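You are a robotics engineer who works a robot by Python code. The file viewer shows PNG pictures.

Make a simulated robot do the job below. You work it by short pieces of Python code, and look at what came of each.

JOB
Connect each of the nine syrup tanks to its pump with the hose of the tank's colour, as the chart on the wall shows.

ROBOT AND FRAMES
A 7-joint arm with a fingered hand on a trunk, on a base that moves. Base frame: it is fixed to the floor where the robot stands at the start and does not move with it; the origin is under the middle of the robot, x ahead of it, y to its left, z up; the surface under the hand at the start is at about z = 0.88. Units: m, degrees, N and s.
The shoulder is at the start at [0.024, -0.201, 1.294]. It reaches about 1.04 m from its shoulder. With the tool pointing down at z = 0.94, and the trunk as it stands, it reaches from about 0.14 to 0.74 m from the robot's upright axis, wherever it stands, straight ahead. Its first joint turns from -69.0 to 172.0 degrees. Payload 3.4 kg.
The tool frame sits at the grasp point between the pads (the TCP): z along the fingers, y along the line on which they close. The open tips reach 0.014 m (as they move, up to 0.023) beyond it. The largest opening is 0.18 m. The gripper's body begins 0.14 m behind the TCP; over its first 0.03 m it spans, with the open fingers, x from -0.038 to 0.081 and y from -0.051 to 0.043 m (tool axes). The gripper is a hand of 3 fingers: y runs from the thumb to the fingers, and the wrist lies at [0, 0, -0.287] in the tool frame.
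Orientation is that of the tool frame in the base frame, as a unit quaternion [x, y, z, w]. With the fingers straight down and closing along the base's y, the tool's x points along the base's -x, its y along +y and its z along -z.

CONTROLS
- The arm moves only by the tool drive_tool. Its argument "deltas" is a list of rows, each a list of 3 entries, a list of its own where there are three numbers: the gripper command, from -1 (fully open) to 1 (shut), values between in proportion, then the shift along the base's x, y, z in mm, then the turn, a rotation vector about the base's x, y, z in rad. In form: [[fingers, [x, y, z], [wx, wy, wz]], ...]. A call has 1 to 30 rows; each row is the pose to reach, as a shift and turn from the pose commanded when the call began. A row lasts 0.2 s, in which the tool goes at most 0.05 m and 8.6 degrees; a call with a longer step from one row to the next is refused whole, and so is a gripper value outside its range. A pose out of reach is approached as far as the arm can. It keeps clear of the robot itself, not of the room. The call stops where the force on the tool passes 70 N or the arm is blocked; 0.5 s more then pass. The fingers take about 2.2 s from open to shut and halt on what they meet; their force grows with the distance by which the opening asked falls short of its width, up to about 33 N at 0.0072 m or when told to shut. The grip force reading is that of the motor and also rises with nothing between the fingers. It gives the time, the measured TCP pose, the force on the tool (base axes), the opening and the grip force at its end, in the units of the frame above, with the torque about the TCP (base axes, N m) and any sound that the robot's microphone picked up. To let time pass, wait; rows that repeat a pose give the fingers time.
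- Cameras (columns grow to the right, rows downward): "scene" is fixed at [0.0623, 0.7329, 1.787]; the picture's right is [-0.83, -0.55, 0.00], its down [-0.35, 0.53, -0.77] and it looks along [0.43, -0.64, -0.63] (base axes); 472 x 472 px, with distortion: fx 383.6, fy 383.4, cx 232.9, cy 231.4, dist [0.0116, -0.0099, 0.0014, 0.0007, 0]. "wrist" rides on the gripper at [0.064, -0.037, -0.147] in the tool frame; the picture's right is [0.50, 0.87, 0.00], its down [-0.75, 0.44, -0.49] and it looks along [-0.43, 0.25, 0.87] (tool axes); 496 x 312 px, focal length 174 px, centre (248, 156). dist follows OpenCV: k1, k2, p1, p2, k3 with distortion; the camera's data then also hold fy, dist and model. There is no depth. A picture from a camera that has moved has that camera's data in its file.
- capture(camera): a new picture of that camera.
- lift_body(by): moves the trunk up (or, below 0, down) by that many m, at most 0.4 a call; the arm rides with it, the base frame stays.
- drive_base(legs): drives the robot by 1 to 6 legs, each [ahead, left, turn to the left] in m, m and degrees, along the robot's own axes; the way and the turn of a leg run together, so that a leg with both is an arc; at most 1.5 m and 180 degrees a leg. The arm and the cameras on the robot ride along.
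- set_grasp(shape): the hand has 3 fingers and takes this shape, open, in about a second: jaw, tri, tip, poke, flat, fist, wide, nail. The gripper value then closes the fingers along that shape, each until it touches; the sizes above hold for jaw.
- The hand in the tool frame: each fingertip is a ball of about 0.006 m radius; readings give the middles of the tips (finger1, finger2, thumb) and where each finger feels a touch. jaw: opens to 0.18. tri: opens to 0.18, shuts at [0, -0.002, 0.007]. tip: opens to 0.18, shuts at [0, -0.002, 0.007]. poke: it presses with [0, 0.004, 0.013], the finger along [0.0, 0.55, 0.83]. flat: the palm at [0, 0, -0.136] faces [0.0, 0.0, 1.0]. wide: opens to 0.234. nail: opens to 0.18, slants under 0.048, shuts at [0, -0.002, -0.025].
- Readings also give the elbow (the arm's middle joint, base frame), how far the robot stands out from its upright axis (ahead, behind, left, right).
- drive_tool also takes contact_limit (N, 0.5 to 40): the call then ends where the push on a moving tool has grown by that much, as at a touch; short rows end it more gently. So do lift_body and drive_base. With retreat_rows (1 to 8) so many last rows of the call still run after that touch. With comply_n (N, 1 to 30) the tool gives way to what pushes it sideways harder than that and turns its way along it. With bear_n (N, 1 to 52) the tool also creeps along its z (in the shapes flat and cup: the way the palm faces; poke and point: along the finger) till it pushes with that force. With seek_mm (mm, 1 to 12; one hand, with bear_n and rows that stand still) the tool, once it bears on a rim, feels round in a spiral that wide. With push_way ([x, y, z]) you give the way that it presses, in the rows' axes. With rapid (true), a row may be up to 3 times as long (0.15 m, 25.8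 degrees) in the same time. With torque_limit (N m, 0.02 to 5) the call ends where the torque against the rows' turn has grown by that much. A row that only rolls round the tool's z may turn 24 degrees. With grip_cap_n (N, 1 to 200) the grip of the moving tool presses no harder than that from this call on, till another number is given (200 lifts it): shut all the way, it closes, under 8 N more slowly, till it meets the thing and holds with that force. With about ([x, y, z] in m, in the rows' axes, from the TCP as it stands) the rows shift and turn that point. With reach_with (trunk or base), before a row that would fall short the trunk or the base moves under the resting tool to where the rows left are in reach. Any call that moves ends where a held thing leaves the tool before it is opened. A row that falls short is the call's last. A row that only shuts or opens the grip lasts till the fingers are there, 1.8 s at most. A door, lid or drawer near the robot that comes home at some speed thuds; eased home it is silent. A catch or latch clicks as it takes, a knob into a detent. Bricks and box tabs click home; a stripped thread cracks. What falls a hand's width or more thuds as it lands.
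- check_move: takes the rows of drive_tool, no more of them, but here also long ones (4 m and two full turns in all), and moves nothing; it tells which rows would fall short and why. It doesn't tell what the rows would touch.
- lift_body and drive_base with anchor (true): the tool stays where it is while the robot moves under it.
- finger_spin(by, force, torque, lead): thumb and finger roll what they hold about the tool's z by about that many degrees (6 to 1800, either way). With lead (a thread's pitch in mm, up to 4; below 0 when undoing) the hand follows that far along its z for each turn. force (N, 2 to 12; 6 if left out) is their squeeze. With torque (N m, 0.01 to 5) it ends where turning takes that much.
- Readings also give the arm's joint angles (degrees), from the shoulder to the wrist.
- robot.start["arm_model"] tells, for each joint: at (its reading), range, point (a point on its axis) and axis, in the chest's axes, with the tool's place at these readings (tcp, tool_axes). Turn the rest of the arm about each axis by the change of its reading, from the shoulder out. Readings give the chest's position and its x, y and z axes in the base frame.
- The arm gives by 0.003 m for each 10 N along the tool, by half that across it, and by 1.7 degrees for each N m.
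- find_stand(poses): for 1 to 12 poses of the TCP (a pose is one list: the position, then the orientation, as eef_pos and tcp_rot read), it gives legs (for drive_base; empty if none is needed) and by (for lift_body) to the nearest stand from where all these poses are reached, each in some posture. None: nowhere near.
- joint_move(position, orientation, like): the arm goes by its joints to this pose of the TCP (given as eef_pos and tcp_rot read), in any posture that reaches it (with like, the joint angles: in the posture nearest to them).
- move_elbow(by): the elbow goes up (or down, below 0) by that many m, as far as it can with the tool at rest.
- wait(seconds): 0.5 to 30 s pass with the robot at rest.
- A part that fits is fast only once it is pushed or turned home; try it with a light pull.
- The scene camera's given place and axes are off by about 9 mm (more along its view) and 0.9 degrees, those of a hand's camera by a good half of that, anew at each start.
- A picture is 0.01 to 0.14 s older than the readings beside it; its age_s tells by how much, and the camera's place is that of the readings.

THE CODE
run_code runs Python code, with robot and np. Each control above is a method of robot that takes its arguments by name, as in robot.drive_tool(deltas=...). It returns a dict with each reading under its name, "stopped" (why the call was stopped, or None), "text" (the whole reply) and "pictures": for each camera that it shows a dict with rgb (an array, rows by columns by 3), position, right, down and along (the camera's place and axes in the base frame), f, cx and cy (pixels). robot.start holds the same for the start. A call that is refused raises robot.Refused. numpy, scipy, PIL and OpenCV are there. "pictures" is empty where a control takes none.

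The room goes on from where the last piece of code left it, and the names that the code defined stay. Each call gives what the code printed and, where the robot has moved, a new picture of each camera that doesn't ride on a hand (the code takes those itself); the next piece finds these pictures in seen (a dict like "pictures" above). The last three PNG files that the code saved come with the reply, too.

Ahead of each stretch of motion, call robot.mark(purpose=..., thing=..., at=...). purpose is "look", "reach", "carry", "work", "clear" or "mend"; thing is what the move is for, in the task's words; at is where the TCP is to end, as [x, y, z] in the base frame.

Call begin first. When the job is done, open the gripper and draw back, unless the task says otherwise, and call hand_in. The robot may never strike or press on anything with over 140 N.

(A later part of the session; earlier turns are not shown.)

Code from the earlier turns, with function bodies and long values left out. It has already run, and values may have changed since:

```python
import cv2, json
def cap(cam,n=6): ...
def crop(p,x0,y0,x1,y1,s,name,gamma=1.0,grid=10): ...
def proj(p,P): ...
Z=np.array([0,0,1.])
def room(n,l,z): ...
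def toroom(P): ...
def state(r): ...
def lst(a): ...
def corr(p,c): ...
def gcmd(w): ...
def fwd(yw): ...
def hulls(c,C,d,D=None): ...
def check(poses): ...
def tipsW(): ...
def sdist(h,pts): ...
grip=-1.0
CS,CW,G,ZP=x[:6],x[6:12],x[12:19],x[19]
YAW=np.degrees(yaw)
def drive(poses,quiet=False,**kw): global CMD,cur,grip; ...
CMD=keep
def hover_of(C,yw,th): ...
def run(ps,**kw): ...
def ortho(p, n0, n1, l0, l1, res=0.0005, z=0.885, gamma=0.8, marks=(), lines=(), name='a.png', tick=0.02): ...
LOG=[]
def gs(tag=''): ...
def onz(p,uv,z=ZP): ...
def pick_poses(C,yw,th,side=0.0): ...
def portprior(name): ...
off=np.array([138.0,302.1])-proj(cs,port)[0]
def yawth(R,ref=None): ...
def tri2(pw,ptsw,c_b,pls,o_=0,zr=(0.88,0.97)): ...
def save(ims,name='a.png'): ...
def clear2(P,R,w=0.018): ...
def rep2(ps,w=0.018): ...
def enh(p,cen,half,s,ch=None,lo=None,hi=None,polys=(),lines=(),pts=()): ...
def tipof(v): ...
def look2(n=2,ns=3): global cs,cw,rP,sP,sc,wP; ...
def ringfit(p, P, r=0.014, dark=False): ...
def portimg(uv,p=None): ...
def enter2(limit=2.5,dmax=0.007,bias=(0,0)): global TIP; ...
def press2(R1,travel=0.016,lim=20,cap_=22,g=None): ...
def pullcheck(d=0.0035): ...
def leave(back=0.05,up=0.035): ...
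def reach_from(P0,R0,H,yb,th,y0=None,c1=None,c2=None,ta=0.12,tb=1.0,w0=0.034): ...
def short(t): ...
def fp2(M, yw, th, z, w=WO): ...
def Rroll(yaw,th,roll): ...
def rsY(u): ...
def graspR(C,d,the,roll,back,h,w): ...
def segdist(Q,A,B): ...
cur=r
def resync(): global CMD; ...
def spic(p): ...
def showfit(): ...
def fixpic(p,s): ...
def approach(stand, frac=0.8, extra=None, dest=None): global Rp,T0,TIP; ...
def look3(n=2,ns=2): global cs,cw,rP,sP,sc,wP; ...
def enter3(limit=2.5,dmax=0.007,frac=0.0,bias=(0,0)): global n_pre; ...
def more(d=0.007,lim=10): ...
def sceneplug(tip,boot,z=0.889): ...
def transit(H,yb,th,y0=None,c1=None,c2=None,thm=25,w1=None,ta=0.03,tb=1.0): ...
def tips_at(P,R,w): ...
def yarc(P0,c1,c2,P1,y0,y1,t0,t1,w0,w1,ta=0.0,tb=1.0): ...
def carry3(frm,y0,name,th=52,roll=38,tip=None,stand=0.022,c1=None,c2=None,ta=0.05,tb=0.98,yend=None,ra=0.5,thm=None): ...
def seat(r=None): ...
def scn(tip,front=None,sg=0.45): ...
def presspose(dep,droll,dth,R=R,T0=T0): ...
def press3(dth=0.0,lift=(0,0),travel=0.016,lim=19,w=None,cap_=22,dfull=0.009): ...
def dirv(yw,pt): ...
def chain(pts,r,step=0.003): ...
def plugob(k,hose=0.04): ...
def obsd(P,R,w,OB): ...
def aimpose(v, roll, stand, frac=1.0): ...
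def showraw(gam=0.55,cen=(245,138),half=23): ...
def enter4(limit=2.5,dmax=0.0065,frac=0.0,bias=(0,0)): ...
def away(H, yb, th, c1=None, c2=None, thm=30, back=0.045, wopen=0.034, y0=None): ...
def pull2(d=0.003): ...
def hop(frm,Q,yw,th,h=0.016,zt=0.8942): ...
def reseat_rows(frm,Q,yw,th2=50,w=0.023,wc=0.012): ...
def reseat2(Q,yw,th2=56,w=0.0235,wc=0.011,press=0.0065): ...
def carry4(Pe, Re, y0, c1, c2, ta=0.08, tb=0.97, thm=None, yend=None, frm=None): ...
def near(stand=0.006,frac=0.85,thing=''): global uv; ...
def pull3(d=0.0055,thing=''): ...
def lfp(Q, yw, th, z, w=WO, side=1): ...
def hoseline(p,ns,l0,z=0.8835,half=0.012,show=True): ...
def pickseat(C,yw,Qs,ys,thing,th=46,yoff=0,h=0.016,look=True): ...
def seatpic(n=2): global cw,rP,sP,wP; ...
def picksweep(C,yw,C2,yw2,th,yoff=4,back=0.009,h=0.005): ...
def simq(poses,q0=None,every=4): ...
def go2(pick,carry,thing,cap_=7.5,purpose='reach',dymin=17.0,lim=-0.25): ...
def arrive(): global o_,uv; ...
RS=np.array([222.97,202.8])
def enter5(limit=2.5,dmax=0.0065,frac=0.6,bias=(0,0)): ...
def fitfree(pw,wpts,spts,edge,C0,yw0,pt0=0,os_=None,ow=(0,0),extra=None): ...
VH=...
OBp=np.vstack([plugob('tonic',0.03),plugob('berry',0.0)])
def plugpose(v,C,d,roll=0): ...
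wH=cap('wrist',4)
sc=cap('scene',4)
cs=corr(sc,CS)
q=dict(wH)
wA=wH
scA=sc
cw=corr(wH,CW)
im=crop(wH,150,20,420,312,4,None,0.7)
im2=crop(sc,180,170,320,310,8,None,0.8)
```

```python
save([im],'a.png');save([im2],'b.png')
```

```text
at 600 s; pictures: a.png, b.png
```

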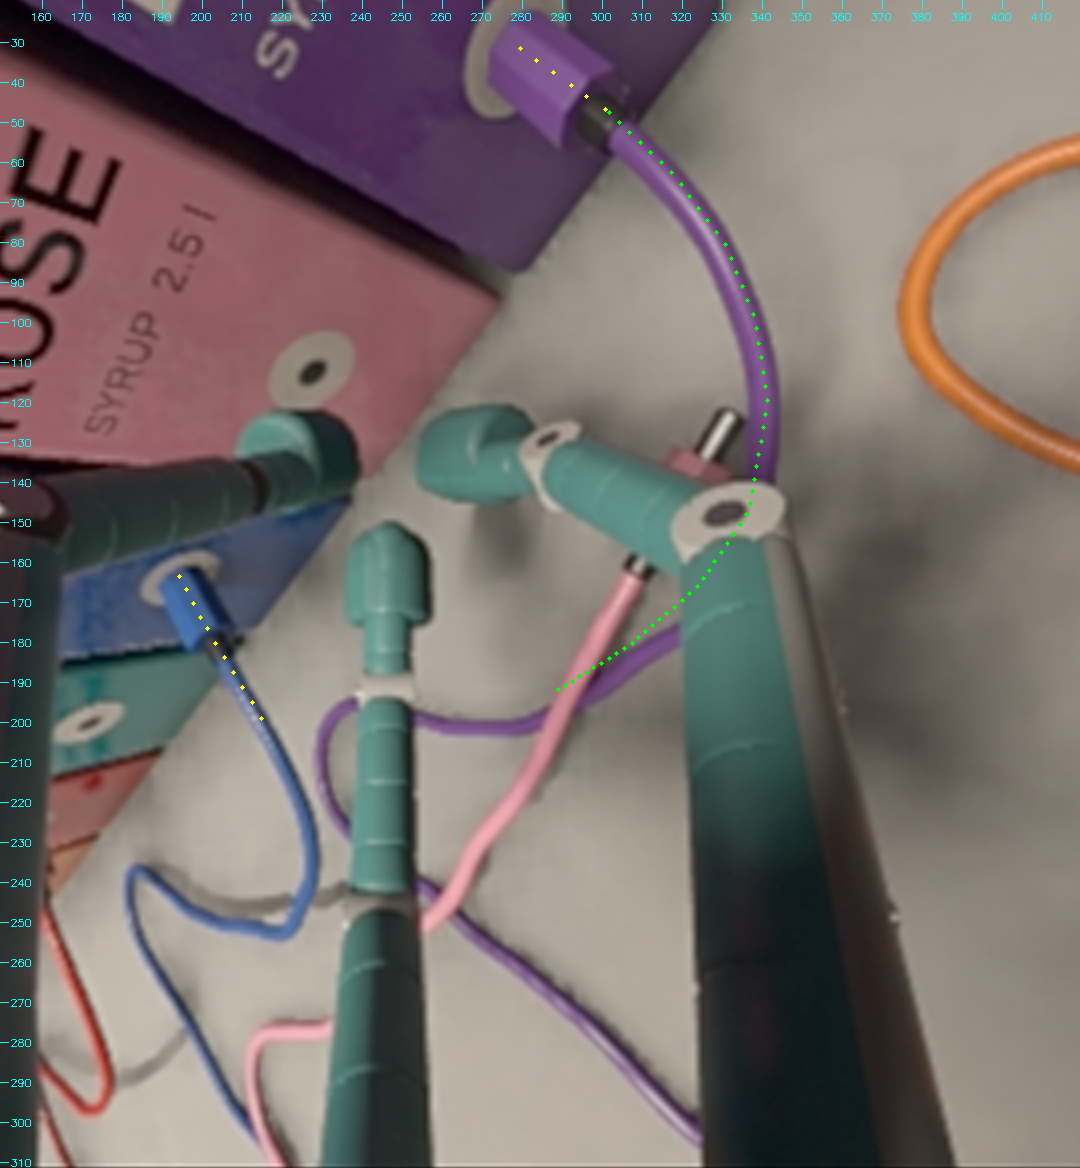

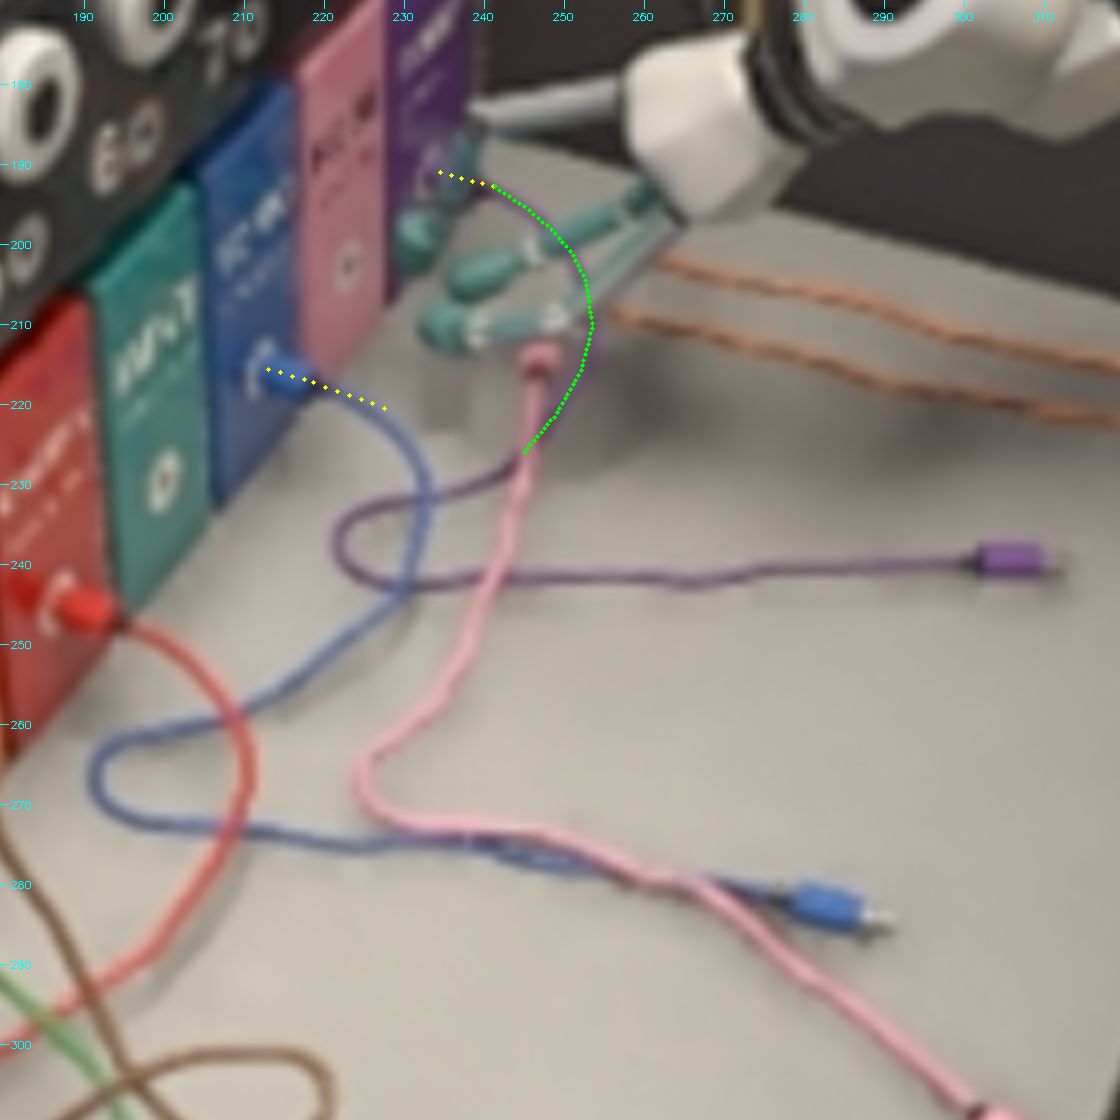

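```python
bl=tri2(wH,[(206,184),(215,199),(222,212),(227,226),(228,238),(225,248),(221,253),(210,252),(200,249),(190,241),(184,237)],cs,[[(218,217.5),(224,219.3),(229,222.5),(232,227),(233,232),(232,238),(230,243.5),(226,247.5),(220,251.8),(213,257),(205,260),(197,261.5),(192,265)]],off)
print()
vl=tri2(wH,[(341,120),(339.5,136),(320,178),(308,185),(297,193),(283,200.5),(270,201.5),(255,199.5),(237,196),(231,204),(230,215),(236,227),(256,242),(273,254),(295,272),(323,302)],cs,[[(250,200),(252.5,204),(253.5,210),(252.5,216),(249.5,221),(246.5,225),(243.5,228.3),(239,230.5),(233,231.7),(226,232.7),(222.3,235.5),(222,238.5),(225,241.5),(231,242.5),(240,242),(255,241.7),(266,242),(277,240.8),(299,240)]],off,zr=(0.875,0.95))
print(off)
```

```text
Traceback (most recent call last):
  File "code324", line 1, in <module>
    bl=tri2(wH,[(206,184),(215,199),(222,212),(227,226),(228,238),(225,248),(221,253),(210,252),(200,249),(190,241),(184,237)],cs,[[(218,217.5),(224,219.3),(229,222.5),(232,227),(233,232),(232,238),(230,243.5),(226,247.5),(220,251.8),(213,257),(205,260),(197,261.5),(192,265)]],off)
  File "code145", line 12, in tri2
    cw=corr(pw,CW);D=dense(pls);out=[]
                     ~~~~~^^^^^
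  File "code141", line 2, in dense
    pl=np.array(pl,float);s=np.r_[0,np.cumsum(np.linalg.norm(np.diff(pl,axis=0),axis=1))];t=np.arange(0,s[-1],step);return np.c_[np.interp(t,s,pl[:,0]),np.interp(t,s,pl[:,1])]
                                                                                                                                 ~~~~~~~~~^^^^^^^^^^^^^
ValueError: object too deep for desired array
at 600 s; pictures: none, as the robot has not moved
```

```python
bl=tri2(wH,[(206,184),(215,199),(222,212),(227,226),(228,238),(225,248),(221,253),(210,252),(200,249),(190,241),(184,237)],cs,[(218,217.5),(224,219.3),(229,222.5),(232,227),(233,232),(232,238),(230,243.5),(226,247.5),(220,251.8),(213,257),(205,260),(197,261.5),(192,265)],off)
print()
vl=tri2(wH,[(341,120),(339.5,136),(320,178),(308,185),(297,193),(283,200.5),(270,201.5),(255,199.5),(237,196),(231,204),(230,215),(236,227),(256,242),(273,254),(295,272),(323,302)],cs,[(250,200),(252.5,204),(253.5,210),(252.5,216),(249.5,221),(246.5,225),(243.5,228.3),(239,230.5),(233,231.7),(226,232.7),(222.3,235.5),(222,238.5),(225,241.5),(231,242.5),(240,242),(255,241.7),(266,242),(277,240.8),(299,240)],off,zr=(0.875,0.95))
print(off)
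```

```text
(206, 184) [ 0.6691 -0.2738  0.9385] 0.09 width 0.0025
(215, 199) [ 0.6462 -0.2721  0.9355] 0.11 width 0.002
(222, 212) [ 0.6294 -0.2659  0.93  ] 0.1 width 0.0025
(227, 226) [ 0.6144 -0.252   0.9215] 0.06 width 0.0035
(228, 238) [ 0.6046 -0.2269  0.9085] 0.08 width 0.028
(225, 248) [ 0.598  -0.2019  0.9015] 0.74 width None
(221, 253) [ 0.5954 -0.1964  0.9075] 0.67 width None
(210, 252) [ 0.6085 -0.163   0.9015] 0.01 width 0.0435
(200, 249) [ 0.6076 -0.2299  0.955 ] 0.09 width 0.065
(190, 241) [ 0.6197 -0.2349  0.9655] 0.13 width 0.0785
(184, 237) [ 0.6696 -0.0806  0.888 ] 0.05 width 0.0845

(341, 120) [ 0.6138 -0.4322  0.915 ] 0.03 width 0.01
(339.5, 136) [ 0.6063 -0.4216  0.9075] 0.05 width 0.0115
(320, 178) [ 0.5899 -0.3815  0.9025] 0.53 width 0.004
(308, 185) [ 0.5924 -0.3659  0.899 ] 0.03 width 0.048
(297, 193) [ 0.5939 -0.3478  0.894 ] 0.03 width 0.0615
(283, 200.5) [ 0.5983 -0.324   0.8885] 0.04 width 0.0095
(270, 201.5) [ 0.6086 -0.3043  0.884 ] 0.05 width 0.0055
(255, 199.5) [ 0.624  -0.2864  0.8855] 0.09 width 0.004
(237, 196) [ 0.646  -0.2637  0.8885] 0.1 width 0.005
(231, 204) [ 0.6477 -0.2355  0.8795] 0.07 width 0.0215
(230, 215) [ 0.6268 -0.2511  0.907 ] 0.07 width 0.0265
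(236, 227) [ 0.6073 -0.2572  0.9135] 0.01 width 0.032
(256, 242) [ 0.5775 -0.2901  0.929 ] 0.04 width 0.052
(273, 254) [ 0.5556 -0.2591  0.8815] 0.09 width 0.003
(295, 272) [ 0.5268 -0.2741  0.881 ] 0.1 width 0.003
(323, 302) [ 0.4918 -0.2868  0.8835] 0.04 width 0.003
[ 0.1736 -0.0627]
at 600 s; pictures: none, as the robot has not moved
```

```python
BH=chain([room(0.669,-0.274,0.9385),room(0.646,-0.272,0.9355),room(0.629,-0.266,0.93),room(0.614,-0.252,0.9215),room(0.605,-0.227,0.909),room(0.60,-0.20,0.90),room(0.61,-0.16,0.893)],0.003)
OB2=np.vstack([OBp,BH])
C,d=fitfree(wH,{0.0259:(332.3,124.0),-0.0204:(307.8,163.3)},{-0.0204:(246.7,216.6)},[(317.3,131.8),(315.5,134.7)],room(0.618,-0.398,0.888),295,0,extra=lambda C,d:[(C[2]-0.888)/0.0005,d[2]/0.03])
yw=np.degrees(np.arctan2(d[1],d[0]))%360;print(yw)
H,RH=hover_of(C,yw+3,44);H=H+0.003*Z+0.006*fwd(yw+90)
y0,t0=yawth(CMD['R'],370)
ps=transit(H,yw+3,44,c1=room(-0.015,0,0.01),c2=room(0,0,0.015),thm=44,w1=0.04)
rep2(ps,0.04);print([round(obsd(P,R,(1-g)*0.09,OB2),3) for P,R,g in ps]);print([round(obsd(P,R,(1-g)*0.09,VH),3) for P,R,g in ps])
for ys in(280,285,290,295):
  for l_ in(-0.35,-0.365):
    rs_=reseat2(room(0.595,l_,0.888),ys+YAW);print(ys,l_,round(obsd(rs_[0][0],rs_[0][1],0.0235,OB2),4),clear2(rs_[0][0],rs_[0][1],0.0235).round(3))
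```

```text
C [ 0.6175 -0.3984  0.8883] yaw 294.0 pitch -1.3 d [ 0.263 -0.965 -0.023] sd [0.3 0.4 0.5 1.2 1.6] 
res [-0.3  0.2  0.1 -1.7  1.2  2.3  0.8  0.1  0.6 -0.8] 
tip [ 0.6243 -0.4234  0.8877]
294.00697791893543
rows 12 clear face/head/table/wall [0.024 0.075 0.041 0.192] | every row is in reach
[np.float64(0.054), np.float64(0.052), np.float64(0.049), np.float64(0.045), np.float64(0.041), np.float64(0.037), np.float64(0.034), np.float64(0.032), np.float64(0.03), np.float64(0.027), np.float64(0.024), np.float64(0.024)]
[np.float64(0.036), np.float64(0.038), np.float64(0.04), np.float64(0.04), np.float64(0.039), np.float64(0.035), np.float64(0.033), np.float64(0.031), np.float64(0.029), np.float64(0.027), np.float64(0.025), np.float64(0.024)]
280 -0.35 -0.0056 [ 0.061  0.111 -0.001  0.283]
280 -0.365 -0.0059 [ 0.06   0.113 -0.001  0.268]
285 -0.35 -0.0085 [ 0.068  0.128 -0.001  0.283]
285 -0.365 -0.0031 [ 0.068  0.13  -0.001  0.268]
290 -0.35 -0.0065 [ 0.075  0.145 -0.001  0.284]
290 -0.365 0.0016 [ 0.075  0.147 -0.001  0.269]
295 -0.35 -0.0026 [ 0.08   0.163 -0.001  0.284]
295 -0.365 0.0074 [ 0.08   0.162 -0.001  0.269]
at 600 s; pictures: scene, a.png
```

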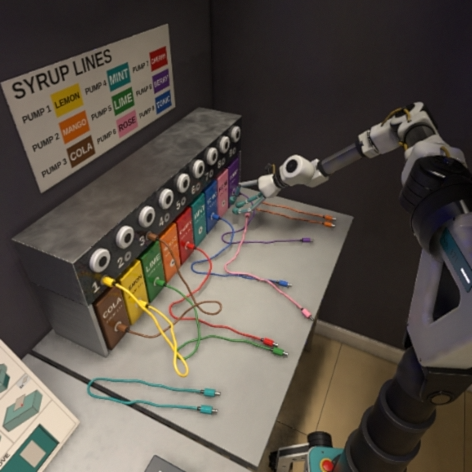

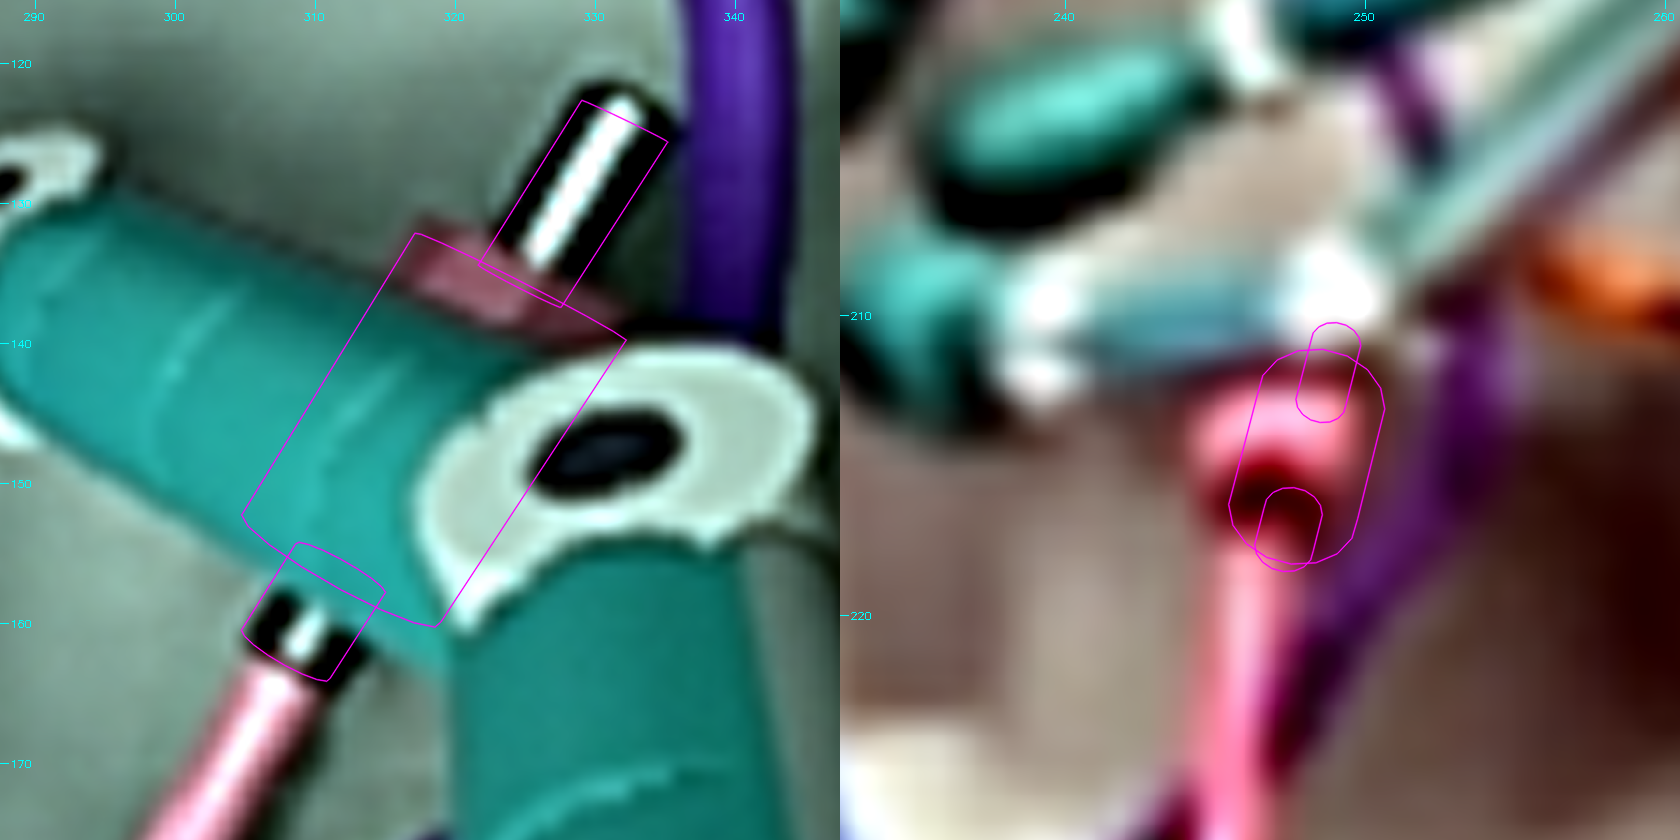

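```python
robot.mark(purpose='mend',thing='pink hose plug that slipped out',at=lst(pick_poses(C,yw,44)[0]))
r=run(ps)
wH=cap('wrist',4);sc=cap('scene',3);cs=corr(sc,CS);cw=corr(wH,CW)
q=dict(wH);q['rgb']=255*(wH['rgb']/255)**0.7
save([enh(q,proj(cw,C)[0],32,14,polys=hulls(cw,C,d)),crop(wH,160,40,420,312,3.3,None,0.7)],'a.png')
```

```text
t=603.8 room [ 0.6178 -0.3763  0.9428] err [1.  1.1 0.2] F [ 0.8 -0.3 -0.3] w 0.0378 gf 0.0 q [ 59  82 -96 103  38 -82 -46] elb [ 0.28 -0.35  1.33]
at 604 s; pictures: scene, a.png
```

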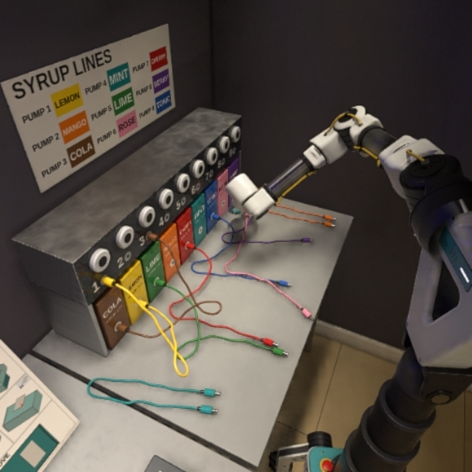

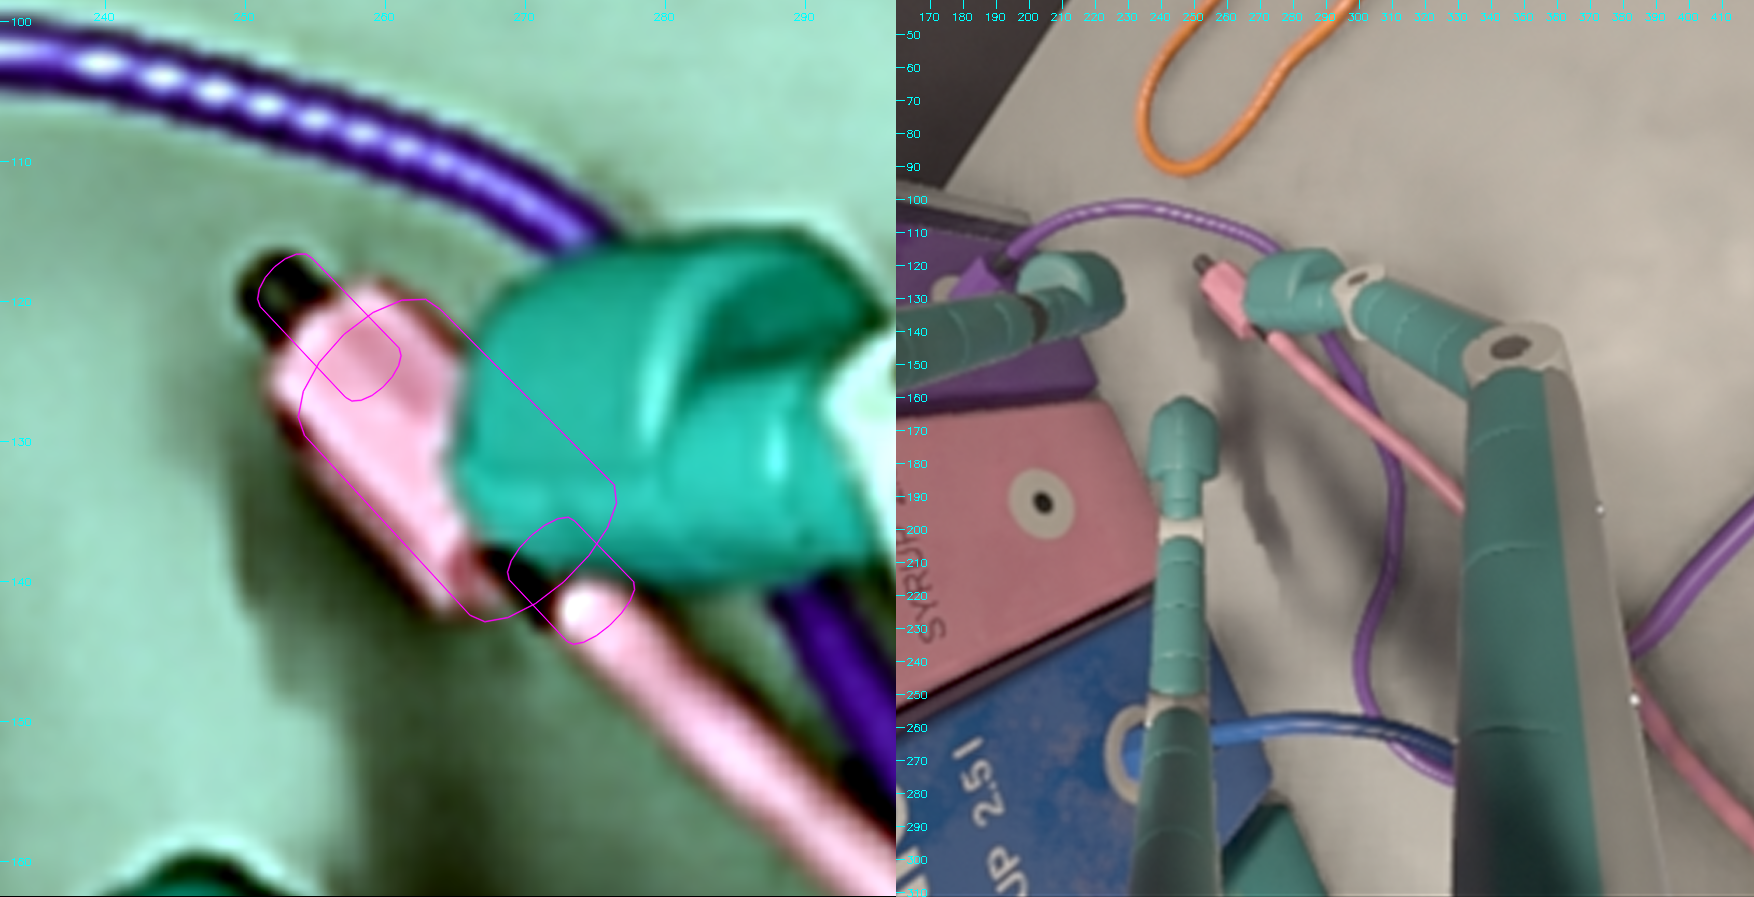

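```python
cA=corr(wA,CW)
def ex(C,d):
    return list((proj(cA,C+0.0259*d)[0]-(332.3,123.7))/0.6)+list((proj(cA,C-0.0204*d)[0]-(307.8,163.3))/0.6)+list(sdist(hulls(cA,C,d)[0],np.array([(317.3,131.5),(315.5,134.7),(324,133.6)]))/0.5)
C,d=fitfree(wH,{0.0259:(252.3,119.2),-0.0204:(274.0,141.8)},{},[(251.8,126),(253,129.7),(256.5,134.5),(260.5,139.3),(264,142.4),(259,118.3),(262.5,120.3),(265,123),(254,122.5)],C,294,0,extra=ex)
vl=tri2(wH,[(232,102),(250,105),(262,109),(274,115.5),(290,142),(296,153),(301,162),(307,174),(310.5,186),(311,198),(309,212),(304.5,225),(300.5,240),(302,252)],cA,[(307,53),(322,68),(333,85),(339.5,103),(341,120),(339.5,136),(333,158),(320,178),(308,185),(297,193),(290,197.5),(283,200.5),(277,201.8),(270,201.5),(262,200.8),(255,199.5),(246,197),(237,196),(231,204)],0,zr=(0.875,0.95))
pl=tri2(wH,[(280,147.5),(290,156.5),(301,165.5),(315,177),(330,191)],cA,[(307.8,163.3),(301,176),(296,187),(291,198),(284,213),(275,225),(267,235),(262,245),(256,251)],0,zr=(0.875,0.95))
```

```text
C [ 0.6173 -0.3992  0.8926] yaw 295.8 pitch -7.9 d [ 0.29  -0.947 -0.137] sd [0.3 0.2 0.7 0.9 1.9] 
res [-0.6 -1.1 -2.  -1.4  0.7  0.3  1.5  1.8  1.4  1.7 -0.4 -0.6  0.  -1.  -0.5 -1.6 -1.6 -0.1 -1.7  1.4] 
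tip [ 0.6248 -0.4237  0.8891]
(232, 102) [ 0.6208 -0.4394  0.9225] 0.14 width 0.0015
(250, 105) [ 0.6049 -0.423   0.917 ] 0.13 width 0.0025
(262, 109) [ 0.5932 -0.4069  0.921 ] 0.45 width 0.004
(274, 115.5) [ 0.5939 -0.4032  0.8975] 3.62 width None
(290, 142) [ 0.5922 -0.3659  0.9005] 0.11 width 0.004
(296, 153) [ 0.5931 -0.3527  0.899 ] 0.1 width 0.0045
(301, 162) [ 0.5943 -0.3422  0.896 ] 0.03 width 0.004
(307, 174) [ 0.5972 -0.3286  0.8905] 0.06 width 0.0035
(310.5, 186) [ 0.6016 -0.3158  0.8875] 0.11 width 0.003
(311, 198) [ 0.609  -0.3041  0.8845] 0.12 width 0.0025
(309, 212) [ 0.6192 -0.2914  0.8845] 0.05 width 0.0025
(304.5, 225) [ 0.6307 -0.2806  0.8865] 0.08 width 0.0025
(300.5, 240) [ 0.643  -0.2676  0.8885] 0.05 width 0.0025
(302, 252) [ 0.6383 -0.2609  0.9045] 0.24 width 0.004
(280, 147.5) [ 0.605 -0.367  0.901] 1.32 width None
(290, 156.5) [ 0.6099 -0.3569  0.876 ] 1.38 width None
(301, 165.5) [ 0.5777 -0.3342  0.947 ] 0.02 width 0.006
(315, 177) [ 0.5795 -0.3221  0.9265] 0.06 width 0.01
(330, 191) [ 0.5799 -0.3055  0.909 ] 0.07 width 0.0115
at 604 s; pictures: a.png
```

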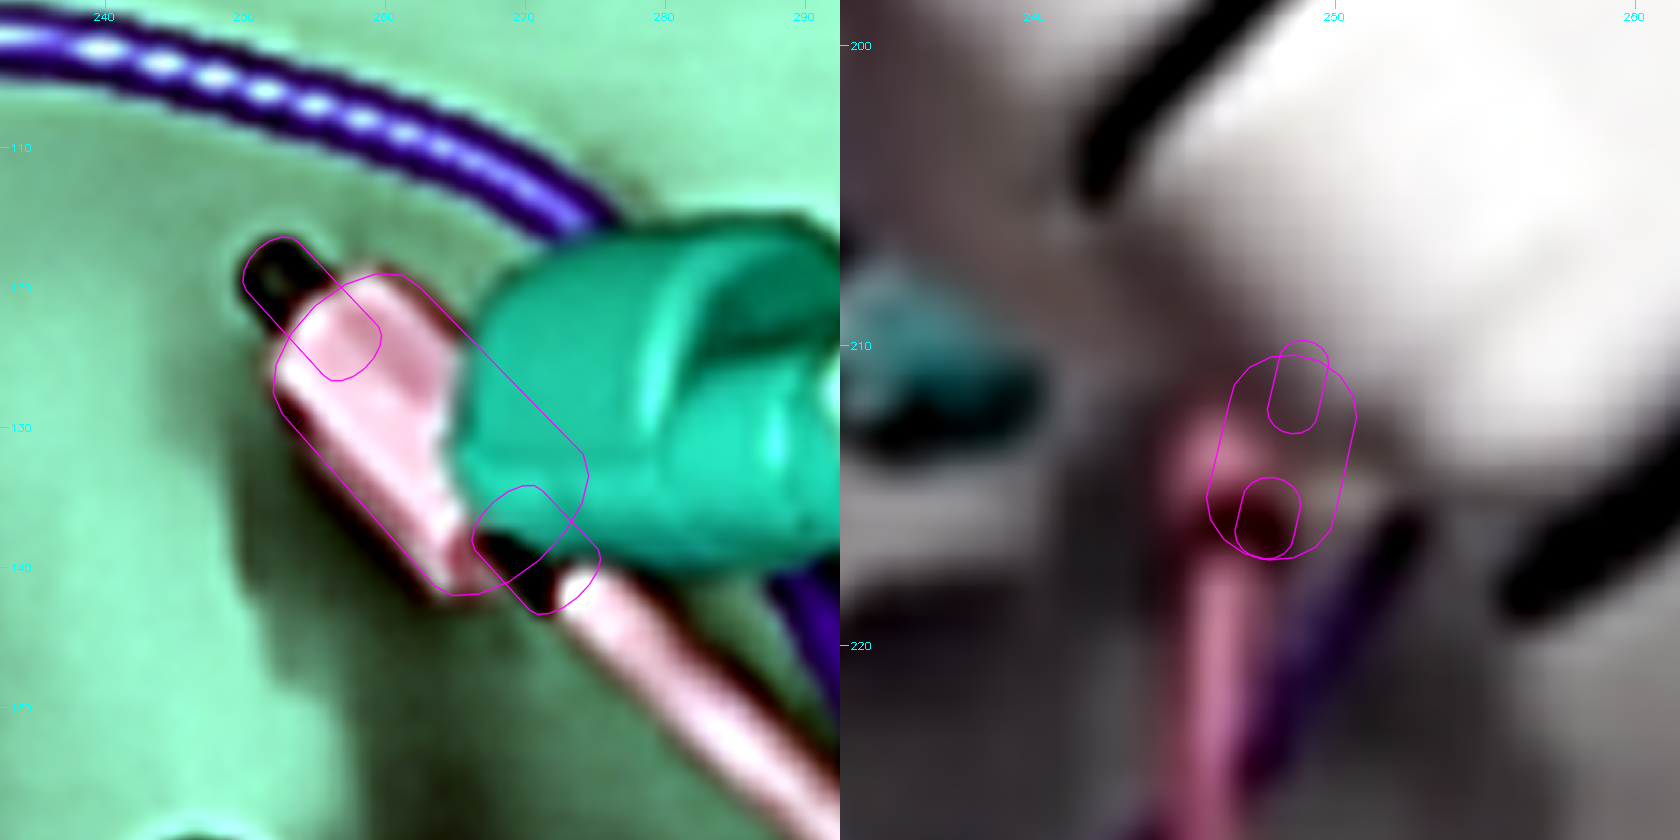

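```python
oR=np.array(RS)-proj(cs,portprior('rose'))[0];print(oR,off)
csA=corr(scA,CS)
def ex2(C,d): return ex(C,d)+list((proj(csA,C-0.0204*d)[0]+oR-(246.4,216.4))/0.5)+[(C[2]+0.0124*d[2]-0.008-0.880-0.0005)/0.001]
C,d=fitfree(wH,{0.0259:(252.3,119.2),-0.0204:(273.2,141.4)},{},[(251.8,126),(253,129.7),(256.5,134.5),(260.5,139.3),(264,142.4),(259,118.3),(262.5,120.3),(265,123),(254,122.5)],C,294,0,os_=oR,extra=ex2)
VH=chain([room(0.672,-0.454,0.94),room(0.645,-0.451,0.931),room(0.6208,-0.4394,0.921),room(0.6049,-0.423,0.9145),room(0.596,-0.405,0.909),room(0.5925,-0.385,0.904),room(0.5922,-0.3659,0.899),room(0.5931,-0.3527,0.897),room(0.5943,-0.3422,0.894),room(0.5972,-0.3286,0.889),room(0.6016,-0.3158,0.886),room(0.609,-0.304,0.8835),room(0.619,-0.2914,0.8835),room(0.6307,-0.2806,0.885),room(0.643,-0.2676,0.887)],0.003,0.002)
yw=np.degrees(np.arctan2(d[1],d[0]))%360;M=C-0.0088*d;print(yw,toroom(M))
yh=yw+3;rt_=fwd(yh-90)
def under(M,yh,th=53,side=0.009,w1=0.05):
    W=[fp2(M+0.8*side*rt_-0.004*fwd(yh),yh,47,0.924,0.047),fp2(M+side*rt_-0.003*fwd(yh),yh,49,0.913,w1),fp2(M+side*rt_-0.003*fwd(yh),yh,51,0.900,w1),fp2(M+side*rt_-0.003*fwd(yh),yh,th,0.891,w1),fp2(M+0.7*side*rt_-0.002*fwd(yh),yh,th,0.8882,0.044),fp2(M+0.3*side*rt_-0.001*fwd(yh),yh,th,0.8872,0.035),fp2(M,yh,th,0.8866,0.027),fp2(M,yh,th,0.8862,0.027)]
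    return W
W=under(M,yh)
for P,R,g in W: w_=(1-g)*0.09;print(toroom(P).round(4),round(obsd(P,R,w_,VH),4),round(obsd(P,R,w_,OB2),4),clear2(P,R,w_).round(3),toroom(tips_at(P,R,w_)).round(3).tolist())
P,R,g=fp2(M,yh,53,0.886,0.0186);print(obsd(P,R,0.0186,VH),check(W+[(P,R,g)]).split('\nfingertips')[0])
```

```text
[-1.1279 -0.0865] [ 0.1736 -0.0627]
C [ 0.6174 -0.3993  0.8922] yaw 296.1 pitch -9.4 d [ 0.294 -0.942 -0.163] sd [0.3 0.2 0.6 0.9 1.7] 
res [-0.  -0.7 -1.  -1.   1.   0.5  1.5  1.8  1.4  1.9 -0.4 -0.6  0.2 -0.9 -0.6 -1.6 -1.9 -0.6 -1.7  0.7 -0.1 -0.4  1.7] 
tip [ 0.625  -0.4237  0.888 ]
296.1169288952569 [ 0.6148 -0.391   0.8937]
[ 0.6085 -0.3945  0.9397] 0.0107 0.0289 [0.055 0.095 0.037 0.229] [[0.582, -0.399, 0.924], [0.631, -0.381, 0.924], [0.617, -0.419, 0.957]]
[ 0.6071 -0.3961  0.9295] 0.0062 0.0235 [0.055 0.103 0.026 0.228] [[0.58, -0.401, 0.913], [0.631, -0.382, 0.913], [0.616, -0.42, 0.949]]
[ 0.6069 -0.3955  0.9166] 0.0068 0.0181 [0.055 0.111 0.013 0.229] [[0.58, -0.401, 0.9], [0.631, -0.382, 0.9], [0.616, -0.419, 0.937]]
[ 0.6067 -0.395   0.9078] 0.0068 0.016 [0.055 0.12  0.004 0.23 ] [[0.58, -0.401, 0.891], [0.631, -0.382, 0.891], [0.615, -0.418, 0.929]]
[ 0.6093 -0.3941  0.9038] 0.0056 0.0144 [0.055 0.12  0.001 0.233] [[0.585, -0.4, 0.888], [0.631, -0.383, 0.888], [0.617, -0.415, 0.922]]
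[ 0.6125 -0.3925  0.901 ] 0.0084 0.0124 [0.055 0.118 0.    0.237] [[0.592, -0.398, 0.887], [0.631, -0.384, 0.887], [0.619, -0.411, 0.916]]
[ 0.615  -0.3914  0.8988] 0.0066 0.0103 [ 0.055  0.117 -0.     0.24 ] [[0.599, -0.397, 0.887], [0.631, -0.385, 0.887], [0.621, -0.408, 0.911]]
[ 0.615  -0.3914  0.8984] 0.0069 0.0103 [ 0.055  0.118 -0.001  0.24 ] [[0.599, -0.397, 0.886], [0.631, -0.385, 0.886], [0.621, -0.408, 0.91]]
0.005643626563569005 every row is in reach
at 604 s; pictures: scene, a.png
```

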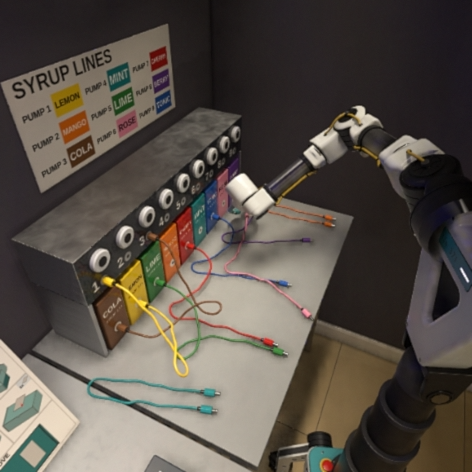

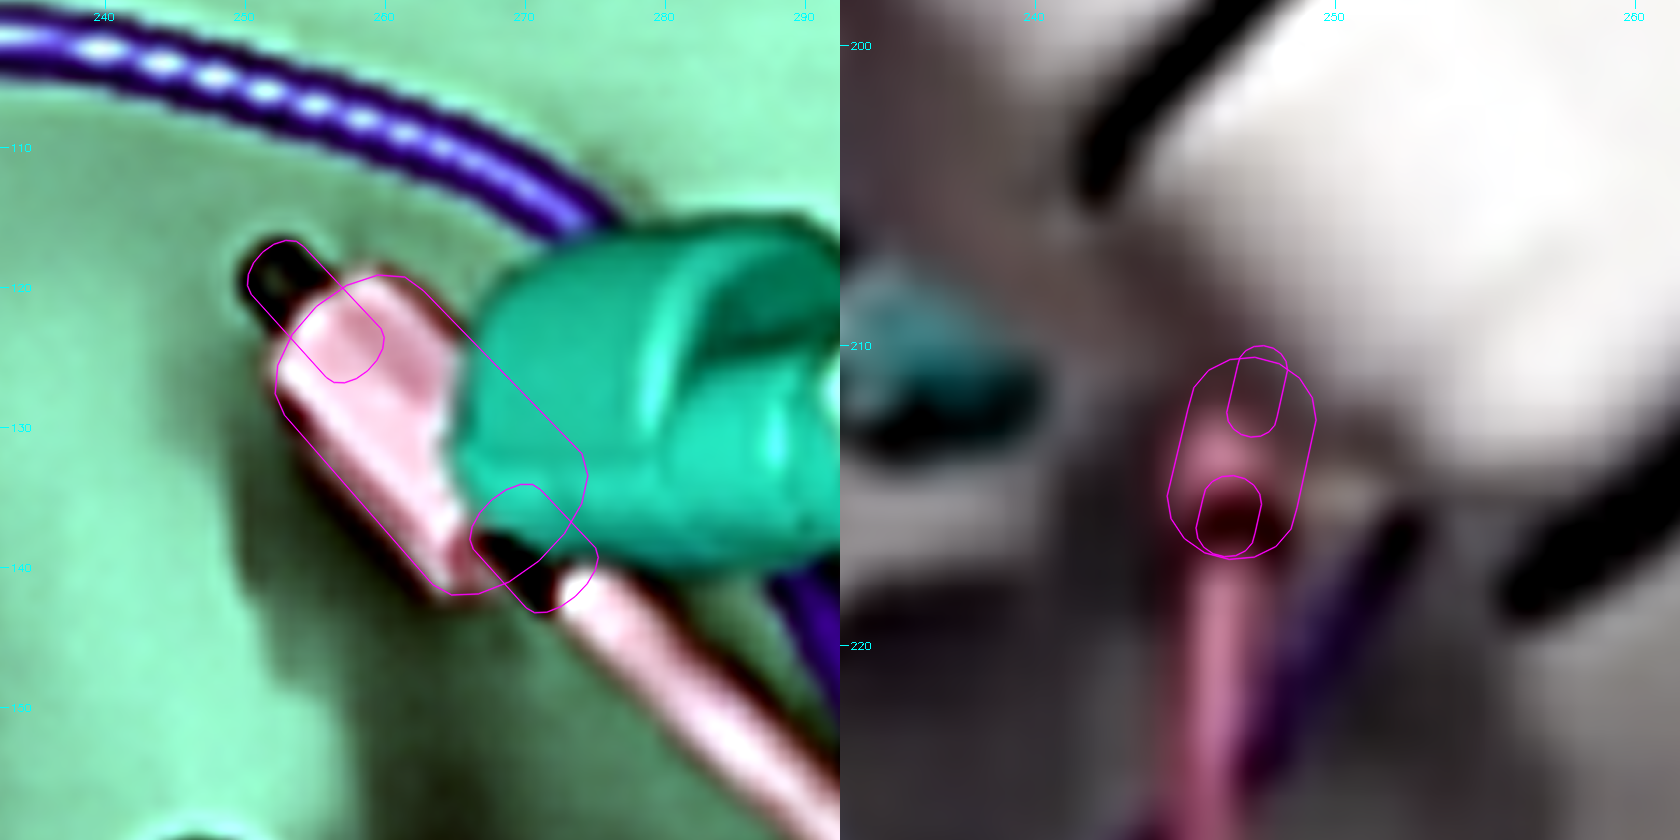

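```python
robot.mark(purpose='mend',thing='pink hose plug, take it up again',at=lst(W[-1][0]))
W[-1]=fp2(M,yh,53,0.8866,0.027);W[-2]=fp2(M,yh,53,0.8868,0.027)
r=drive(W);gs('landed');print(toroom(tipsW()).round(4))
wP,sP=fixpic(cap('wrist',3),state(cur));cw=corr(wP,CW);q=dict(wP);q['rgb']=255*(wP['rgb']/255)**0.6
save([enh(q,(248,138),30,14,polys=hulls(cw,C,d)),crop(wP,160,40,420,312,3.2,None,0.7)],'a.png')
```

```text
t=605.9 room [ 0.6148 -0.3907  0.8977] err [-0.2  0.7 -1.1] F [ 0.  -0.5 -0.5] w 0.0243 gf 0.1 q [  52   76 -100   97   27  -82  -38] elb [ 0.3  -0.33  1.3 ]  
      touch [[0.0092, 0.0065, 0.006], [-0.0077, 0.006, 0.0056], None] tips [[0.014, 0.0057, 0.0062], [-0.0123, 0.0068, 0.0048], [0.0001, -0.0138, 0.0049]]
   landed F y 6.2 halfx 13.2  T y -13.8  dy 20.0 dz -0.6 gf 0.1 touch [True, True, False]  W [0.8894 0.8894 0.9057]
[[ 0.6022 -0.3969  0.8894]
 [ 0.6263 -0.3862  0.8894]
 [ 0.619  -0.4022  0.9057]]
at 606 s; pictures: scene, a.png
```

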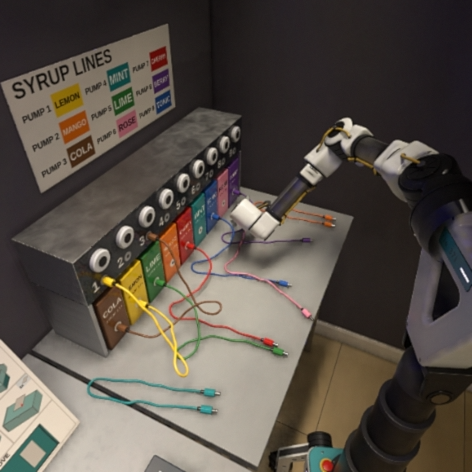

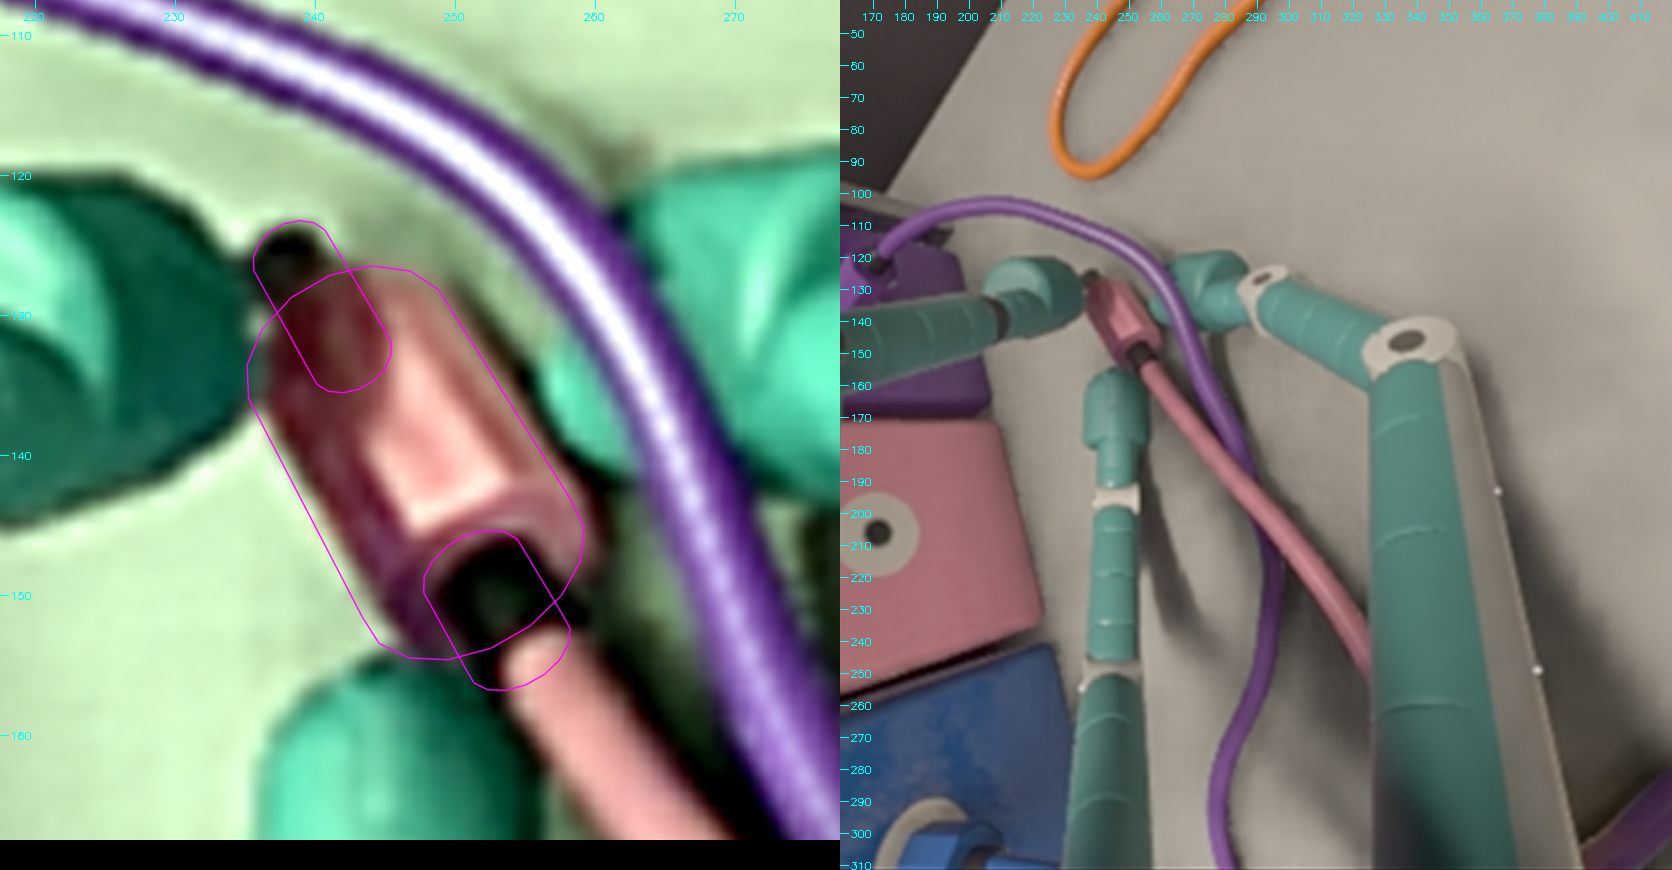

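```python
for tag,r_ in LOG[-40:]:
    t=np.array(r_['fingertips'])*1e3;print(tag,round(r_['gripper_width']*1e3,1),'Fy %.1f halfx %.1f Ty %.1f'%(t[:2,1].mean(),(t[0,0]-t[1,0])/2,t[2,1]),r_['grip_force'],[u is not None for u in r_.get('touch',[])])
print(cur['text']);print(grip,(1-grip)*0.09)
```

```text
near 20.6 Fy 6.4 halfx 12.9 Ty -13.0 7.3 [True, True, True]
entered 20.7 Fy 7.0 halfx 12.4 Ty -12.1 7.5 [True, True, True]
entered 20.7 Fy 7.0 halfx 12.4 Ty -12.1 7.6 [True, True, True]
pressed 9.4 Fy 4.6 halfx 10.4 Ty -10.0 0.1 []
air 19.7 Fy 5.8 halfx 12.0 Ty -12.4 7.9 [True, True, True]
carried 18.4 Fy 7.0 halfx 11.6 Ty -12.9 7.5 [True, True, True]
near 18.4 Fy 8.1 halfx 11.3 Ty -13.3 7.6 [True, True, True]
entered 18.0 Fy 6.9 halfx 11.3 Ty -13.3 6.9 [True, True, True]
pressed 20.0 Fy 7.9 halfx 10.1 Ty -10.4 21.8 [True, True, True]
more 20.5 Fy 9.6 halfx 10.1 Ty -8.0 21.8 [True, True, True]
pulled 19.9 Fy 7.5 halfx 10.2 Ty -10.2 22.0 [True, True, True]
closed 20.2 Fy 4.0 halfx 12.2 Ty -13.5 7.4 [True, True, True]
hop 19.3 Fy 4.5 halfx 11.5 Ty -11.5 7.6 [True, True, True]
reseated 20.2 Fy 5.2 halfx 11.8 Ty -12.5 7.5 [True, True, True]
reseated 20.2 Fy 3.7 halfx 11.2 Ty -16.4 7.0 [True, True, True]
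lifted 17.7 Fy 5.8 halfx 11.7 Ty -14.0 5.4 [True, True, True]
carried 16.9 Fy 5.2 halfx 10.8 Ty -12.1 7.4 [True, True, True]
near 18.5 Fy 5.8 halfx 10.1 Ty -12.1 8.1 [True, True, True]
entered 19.1 Fy 6.0 halfx 10.7 Ty -12.3 7.1 [True, True, True]
pressed 19.8 Fy 7.0 halfx 9.7 Ty -8.2 21.6 [True, True, True]
pulled 18.1 Fy 6.0 halfx 10.2 Ty -9.5 22.2 [True, True, True]
swept 29.0 Fy 10.4 halfx 18.8 Ty -20.9 0.1 []
closed 21.5 Fy 4.3 halfx 11.9 Ty -14.9 7.1 [True, True, True]
reseated 18.8 Fy 0.9 halfx 11.4 Ty -14.9 7.5 [True, True, True]
moved 18.0 Fy 3.9 halfx 11.7 Ty -10.9 8.0 [True, True, True]
closed 21.5 Fy 3.8 halfx 12.7 Ty -14.3 7.7 [True, True, True]
carried 20.8 Fy 6.2 halfx 12.6 Ty -11.8 7.3 [True, True, True]
near 20.9 Fy 6.2 halfx 12.6 Ty -11.8 7.6 [True, True, True]
entered 18.0 Fy 5.4 halfx 12.4 Ty -9.6 7.3 [True, True, True]
pressed 18.1 Fy 7.2 halfx 11.0 Ty -2.8 20.0 [True, True, True]
pulled 18.3 Fy 5.1 halfx 11.1 Ty -7.4 17.8 [True, True, True]
closed 22.0 Fy 3.6 halfx 10.9 Ty -13.4 7.7 [True, True, True]
carried 19.5 Fy 4.3 halfx 12.9 Ty -9.5 7.0 [True, True, True]
entered 20.9 Fy 4.3 halfx 12.9 Ty -8.9 7.5 [True, True, True]
pressed 15.0 Fy 7.0 halfx 12.3 Ty -13.7 0.0 []
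swept 28.9 Fy 10.6 halfx 18.6 Ty -20.1 0.1 [True, False, False]
closed 22.4 Fy 5.1 halfx 13.0 Ty -13.8 7.8 [True, True, True]
carried 17.3 Fy 5.0 halfx 12.3 Ty -8.1 7.6 [True, True, True]
over 14.6 Fy 7.6 halfx 12.4 Ty -13.8 0.0 []
landed 24.3 Fy 6.2 halfx 13.2 Ty -13.8 0.1 [True, True, False]
time: 605.9
eef_pos: [0.6671, -0.2926, 0.8977]
tcp_rot: [-0.224, 0.867, -0.431, 0.112]
ft_force: [0.1, -0.5, -0.5]
moment: [0.0, -0.02, 0.01]
gripper_width: 0.0243
grip_force: 0.1
shape: tri
fingertips: [[0.014, 0.0057, 0.0062], [-0.0123, 0.0068, 0.0048], [0.0001, -0.0138, 0.0049]]
touch: [[0.0092, 0.0065, 0.006], [-0.0077, 0.006, 0.0056], -]
joint angles: [52.3, 76.2, -100.4, 96.8, 26.8, -82.2, -37.9]
elbow: [0.3449, -0.2842, 1.3019]
joints allow a turn about the tool's z of: [220.0, -140.0]
trunk travel left (down, up): [-0.485, 0.058]
robot x, y, heading: [-0.0387, 0.1469, 30.2]
stands out: [0.455, 0.285, 0.269, 0.757]
chest position: [-0.033, 0.1406, 1.3813]
chest axes: [[0.8651, 0.5017, -0.0034], [-0.5016, 0.8651, 0.0063], [0.0061, -0.0037, 1.0]]
0.7 0.027000000000000003
at 606 s; pictures: none, as the robot has not moved
```

```python
P0=CMD['P'].copy();R0=CMD['R'];gg=gcmd(0.011)
robot.mark(purpose='reach',thing='pink hose plug',at=lst(P0))
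r=drive([(P0-0.001*Z,R0,gg),(P0-0.001*Z,R0,gg),(P0-0.001*Z,R0,gg)],grip_cap_n=7.5);gs('closed');print(seat())
seatpic(2)
```

```text
t=607.3 room [ 0.6139 -0.3914  0.8983] err [-1.1  0.   0.5] F [-0.9  0.5  1.1] w 0.0147 gf 7.0 q [  52   76 -100   97   27  -82  -38] elb [ 0.3  -0.33  1.3 ]  
      touch [[0.0076, 0.006, 0.0069], [-0.0092, 0.0057, 0.006], [-0.0002, -0.007, 0.0092]] tips [[0.0122, 0.0065, 0.0063], [-0.0122, 0.0066, 0.0068], [-0.0003, -0.0104, 0.0073]]
   closed F y 6.5 halfx 12.2  T y -10.4  dy 16.9 dz 0.8 gf 7.0 touch [True, True, True]  W [0.8893 0.8889 0.9022]
[ 1.3  2.1 10.3]
at 607 s; pictures: scene, a.png
```

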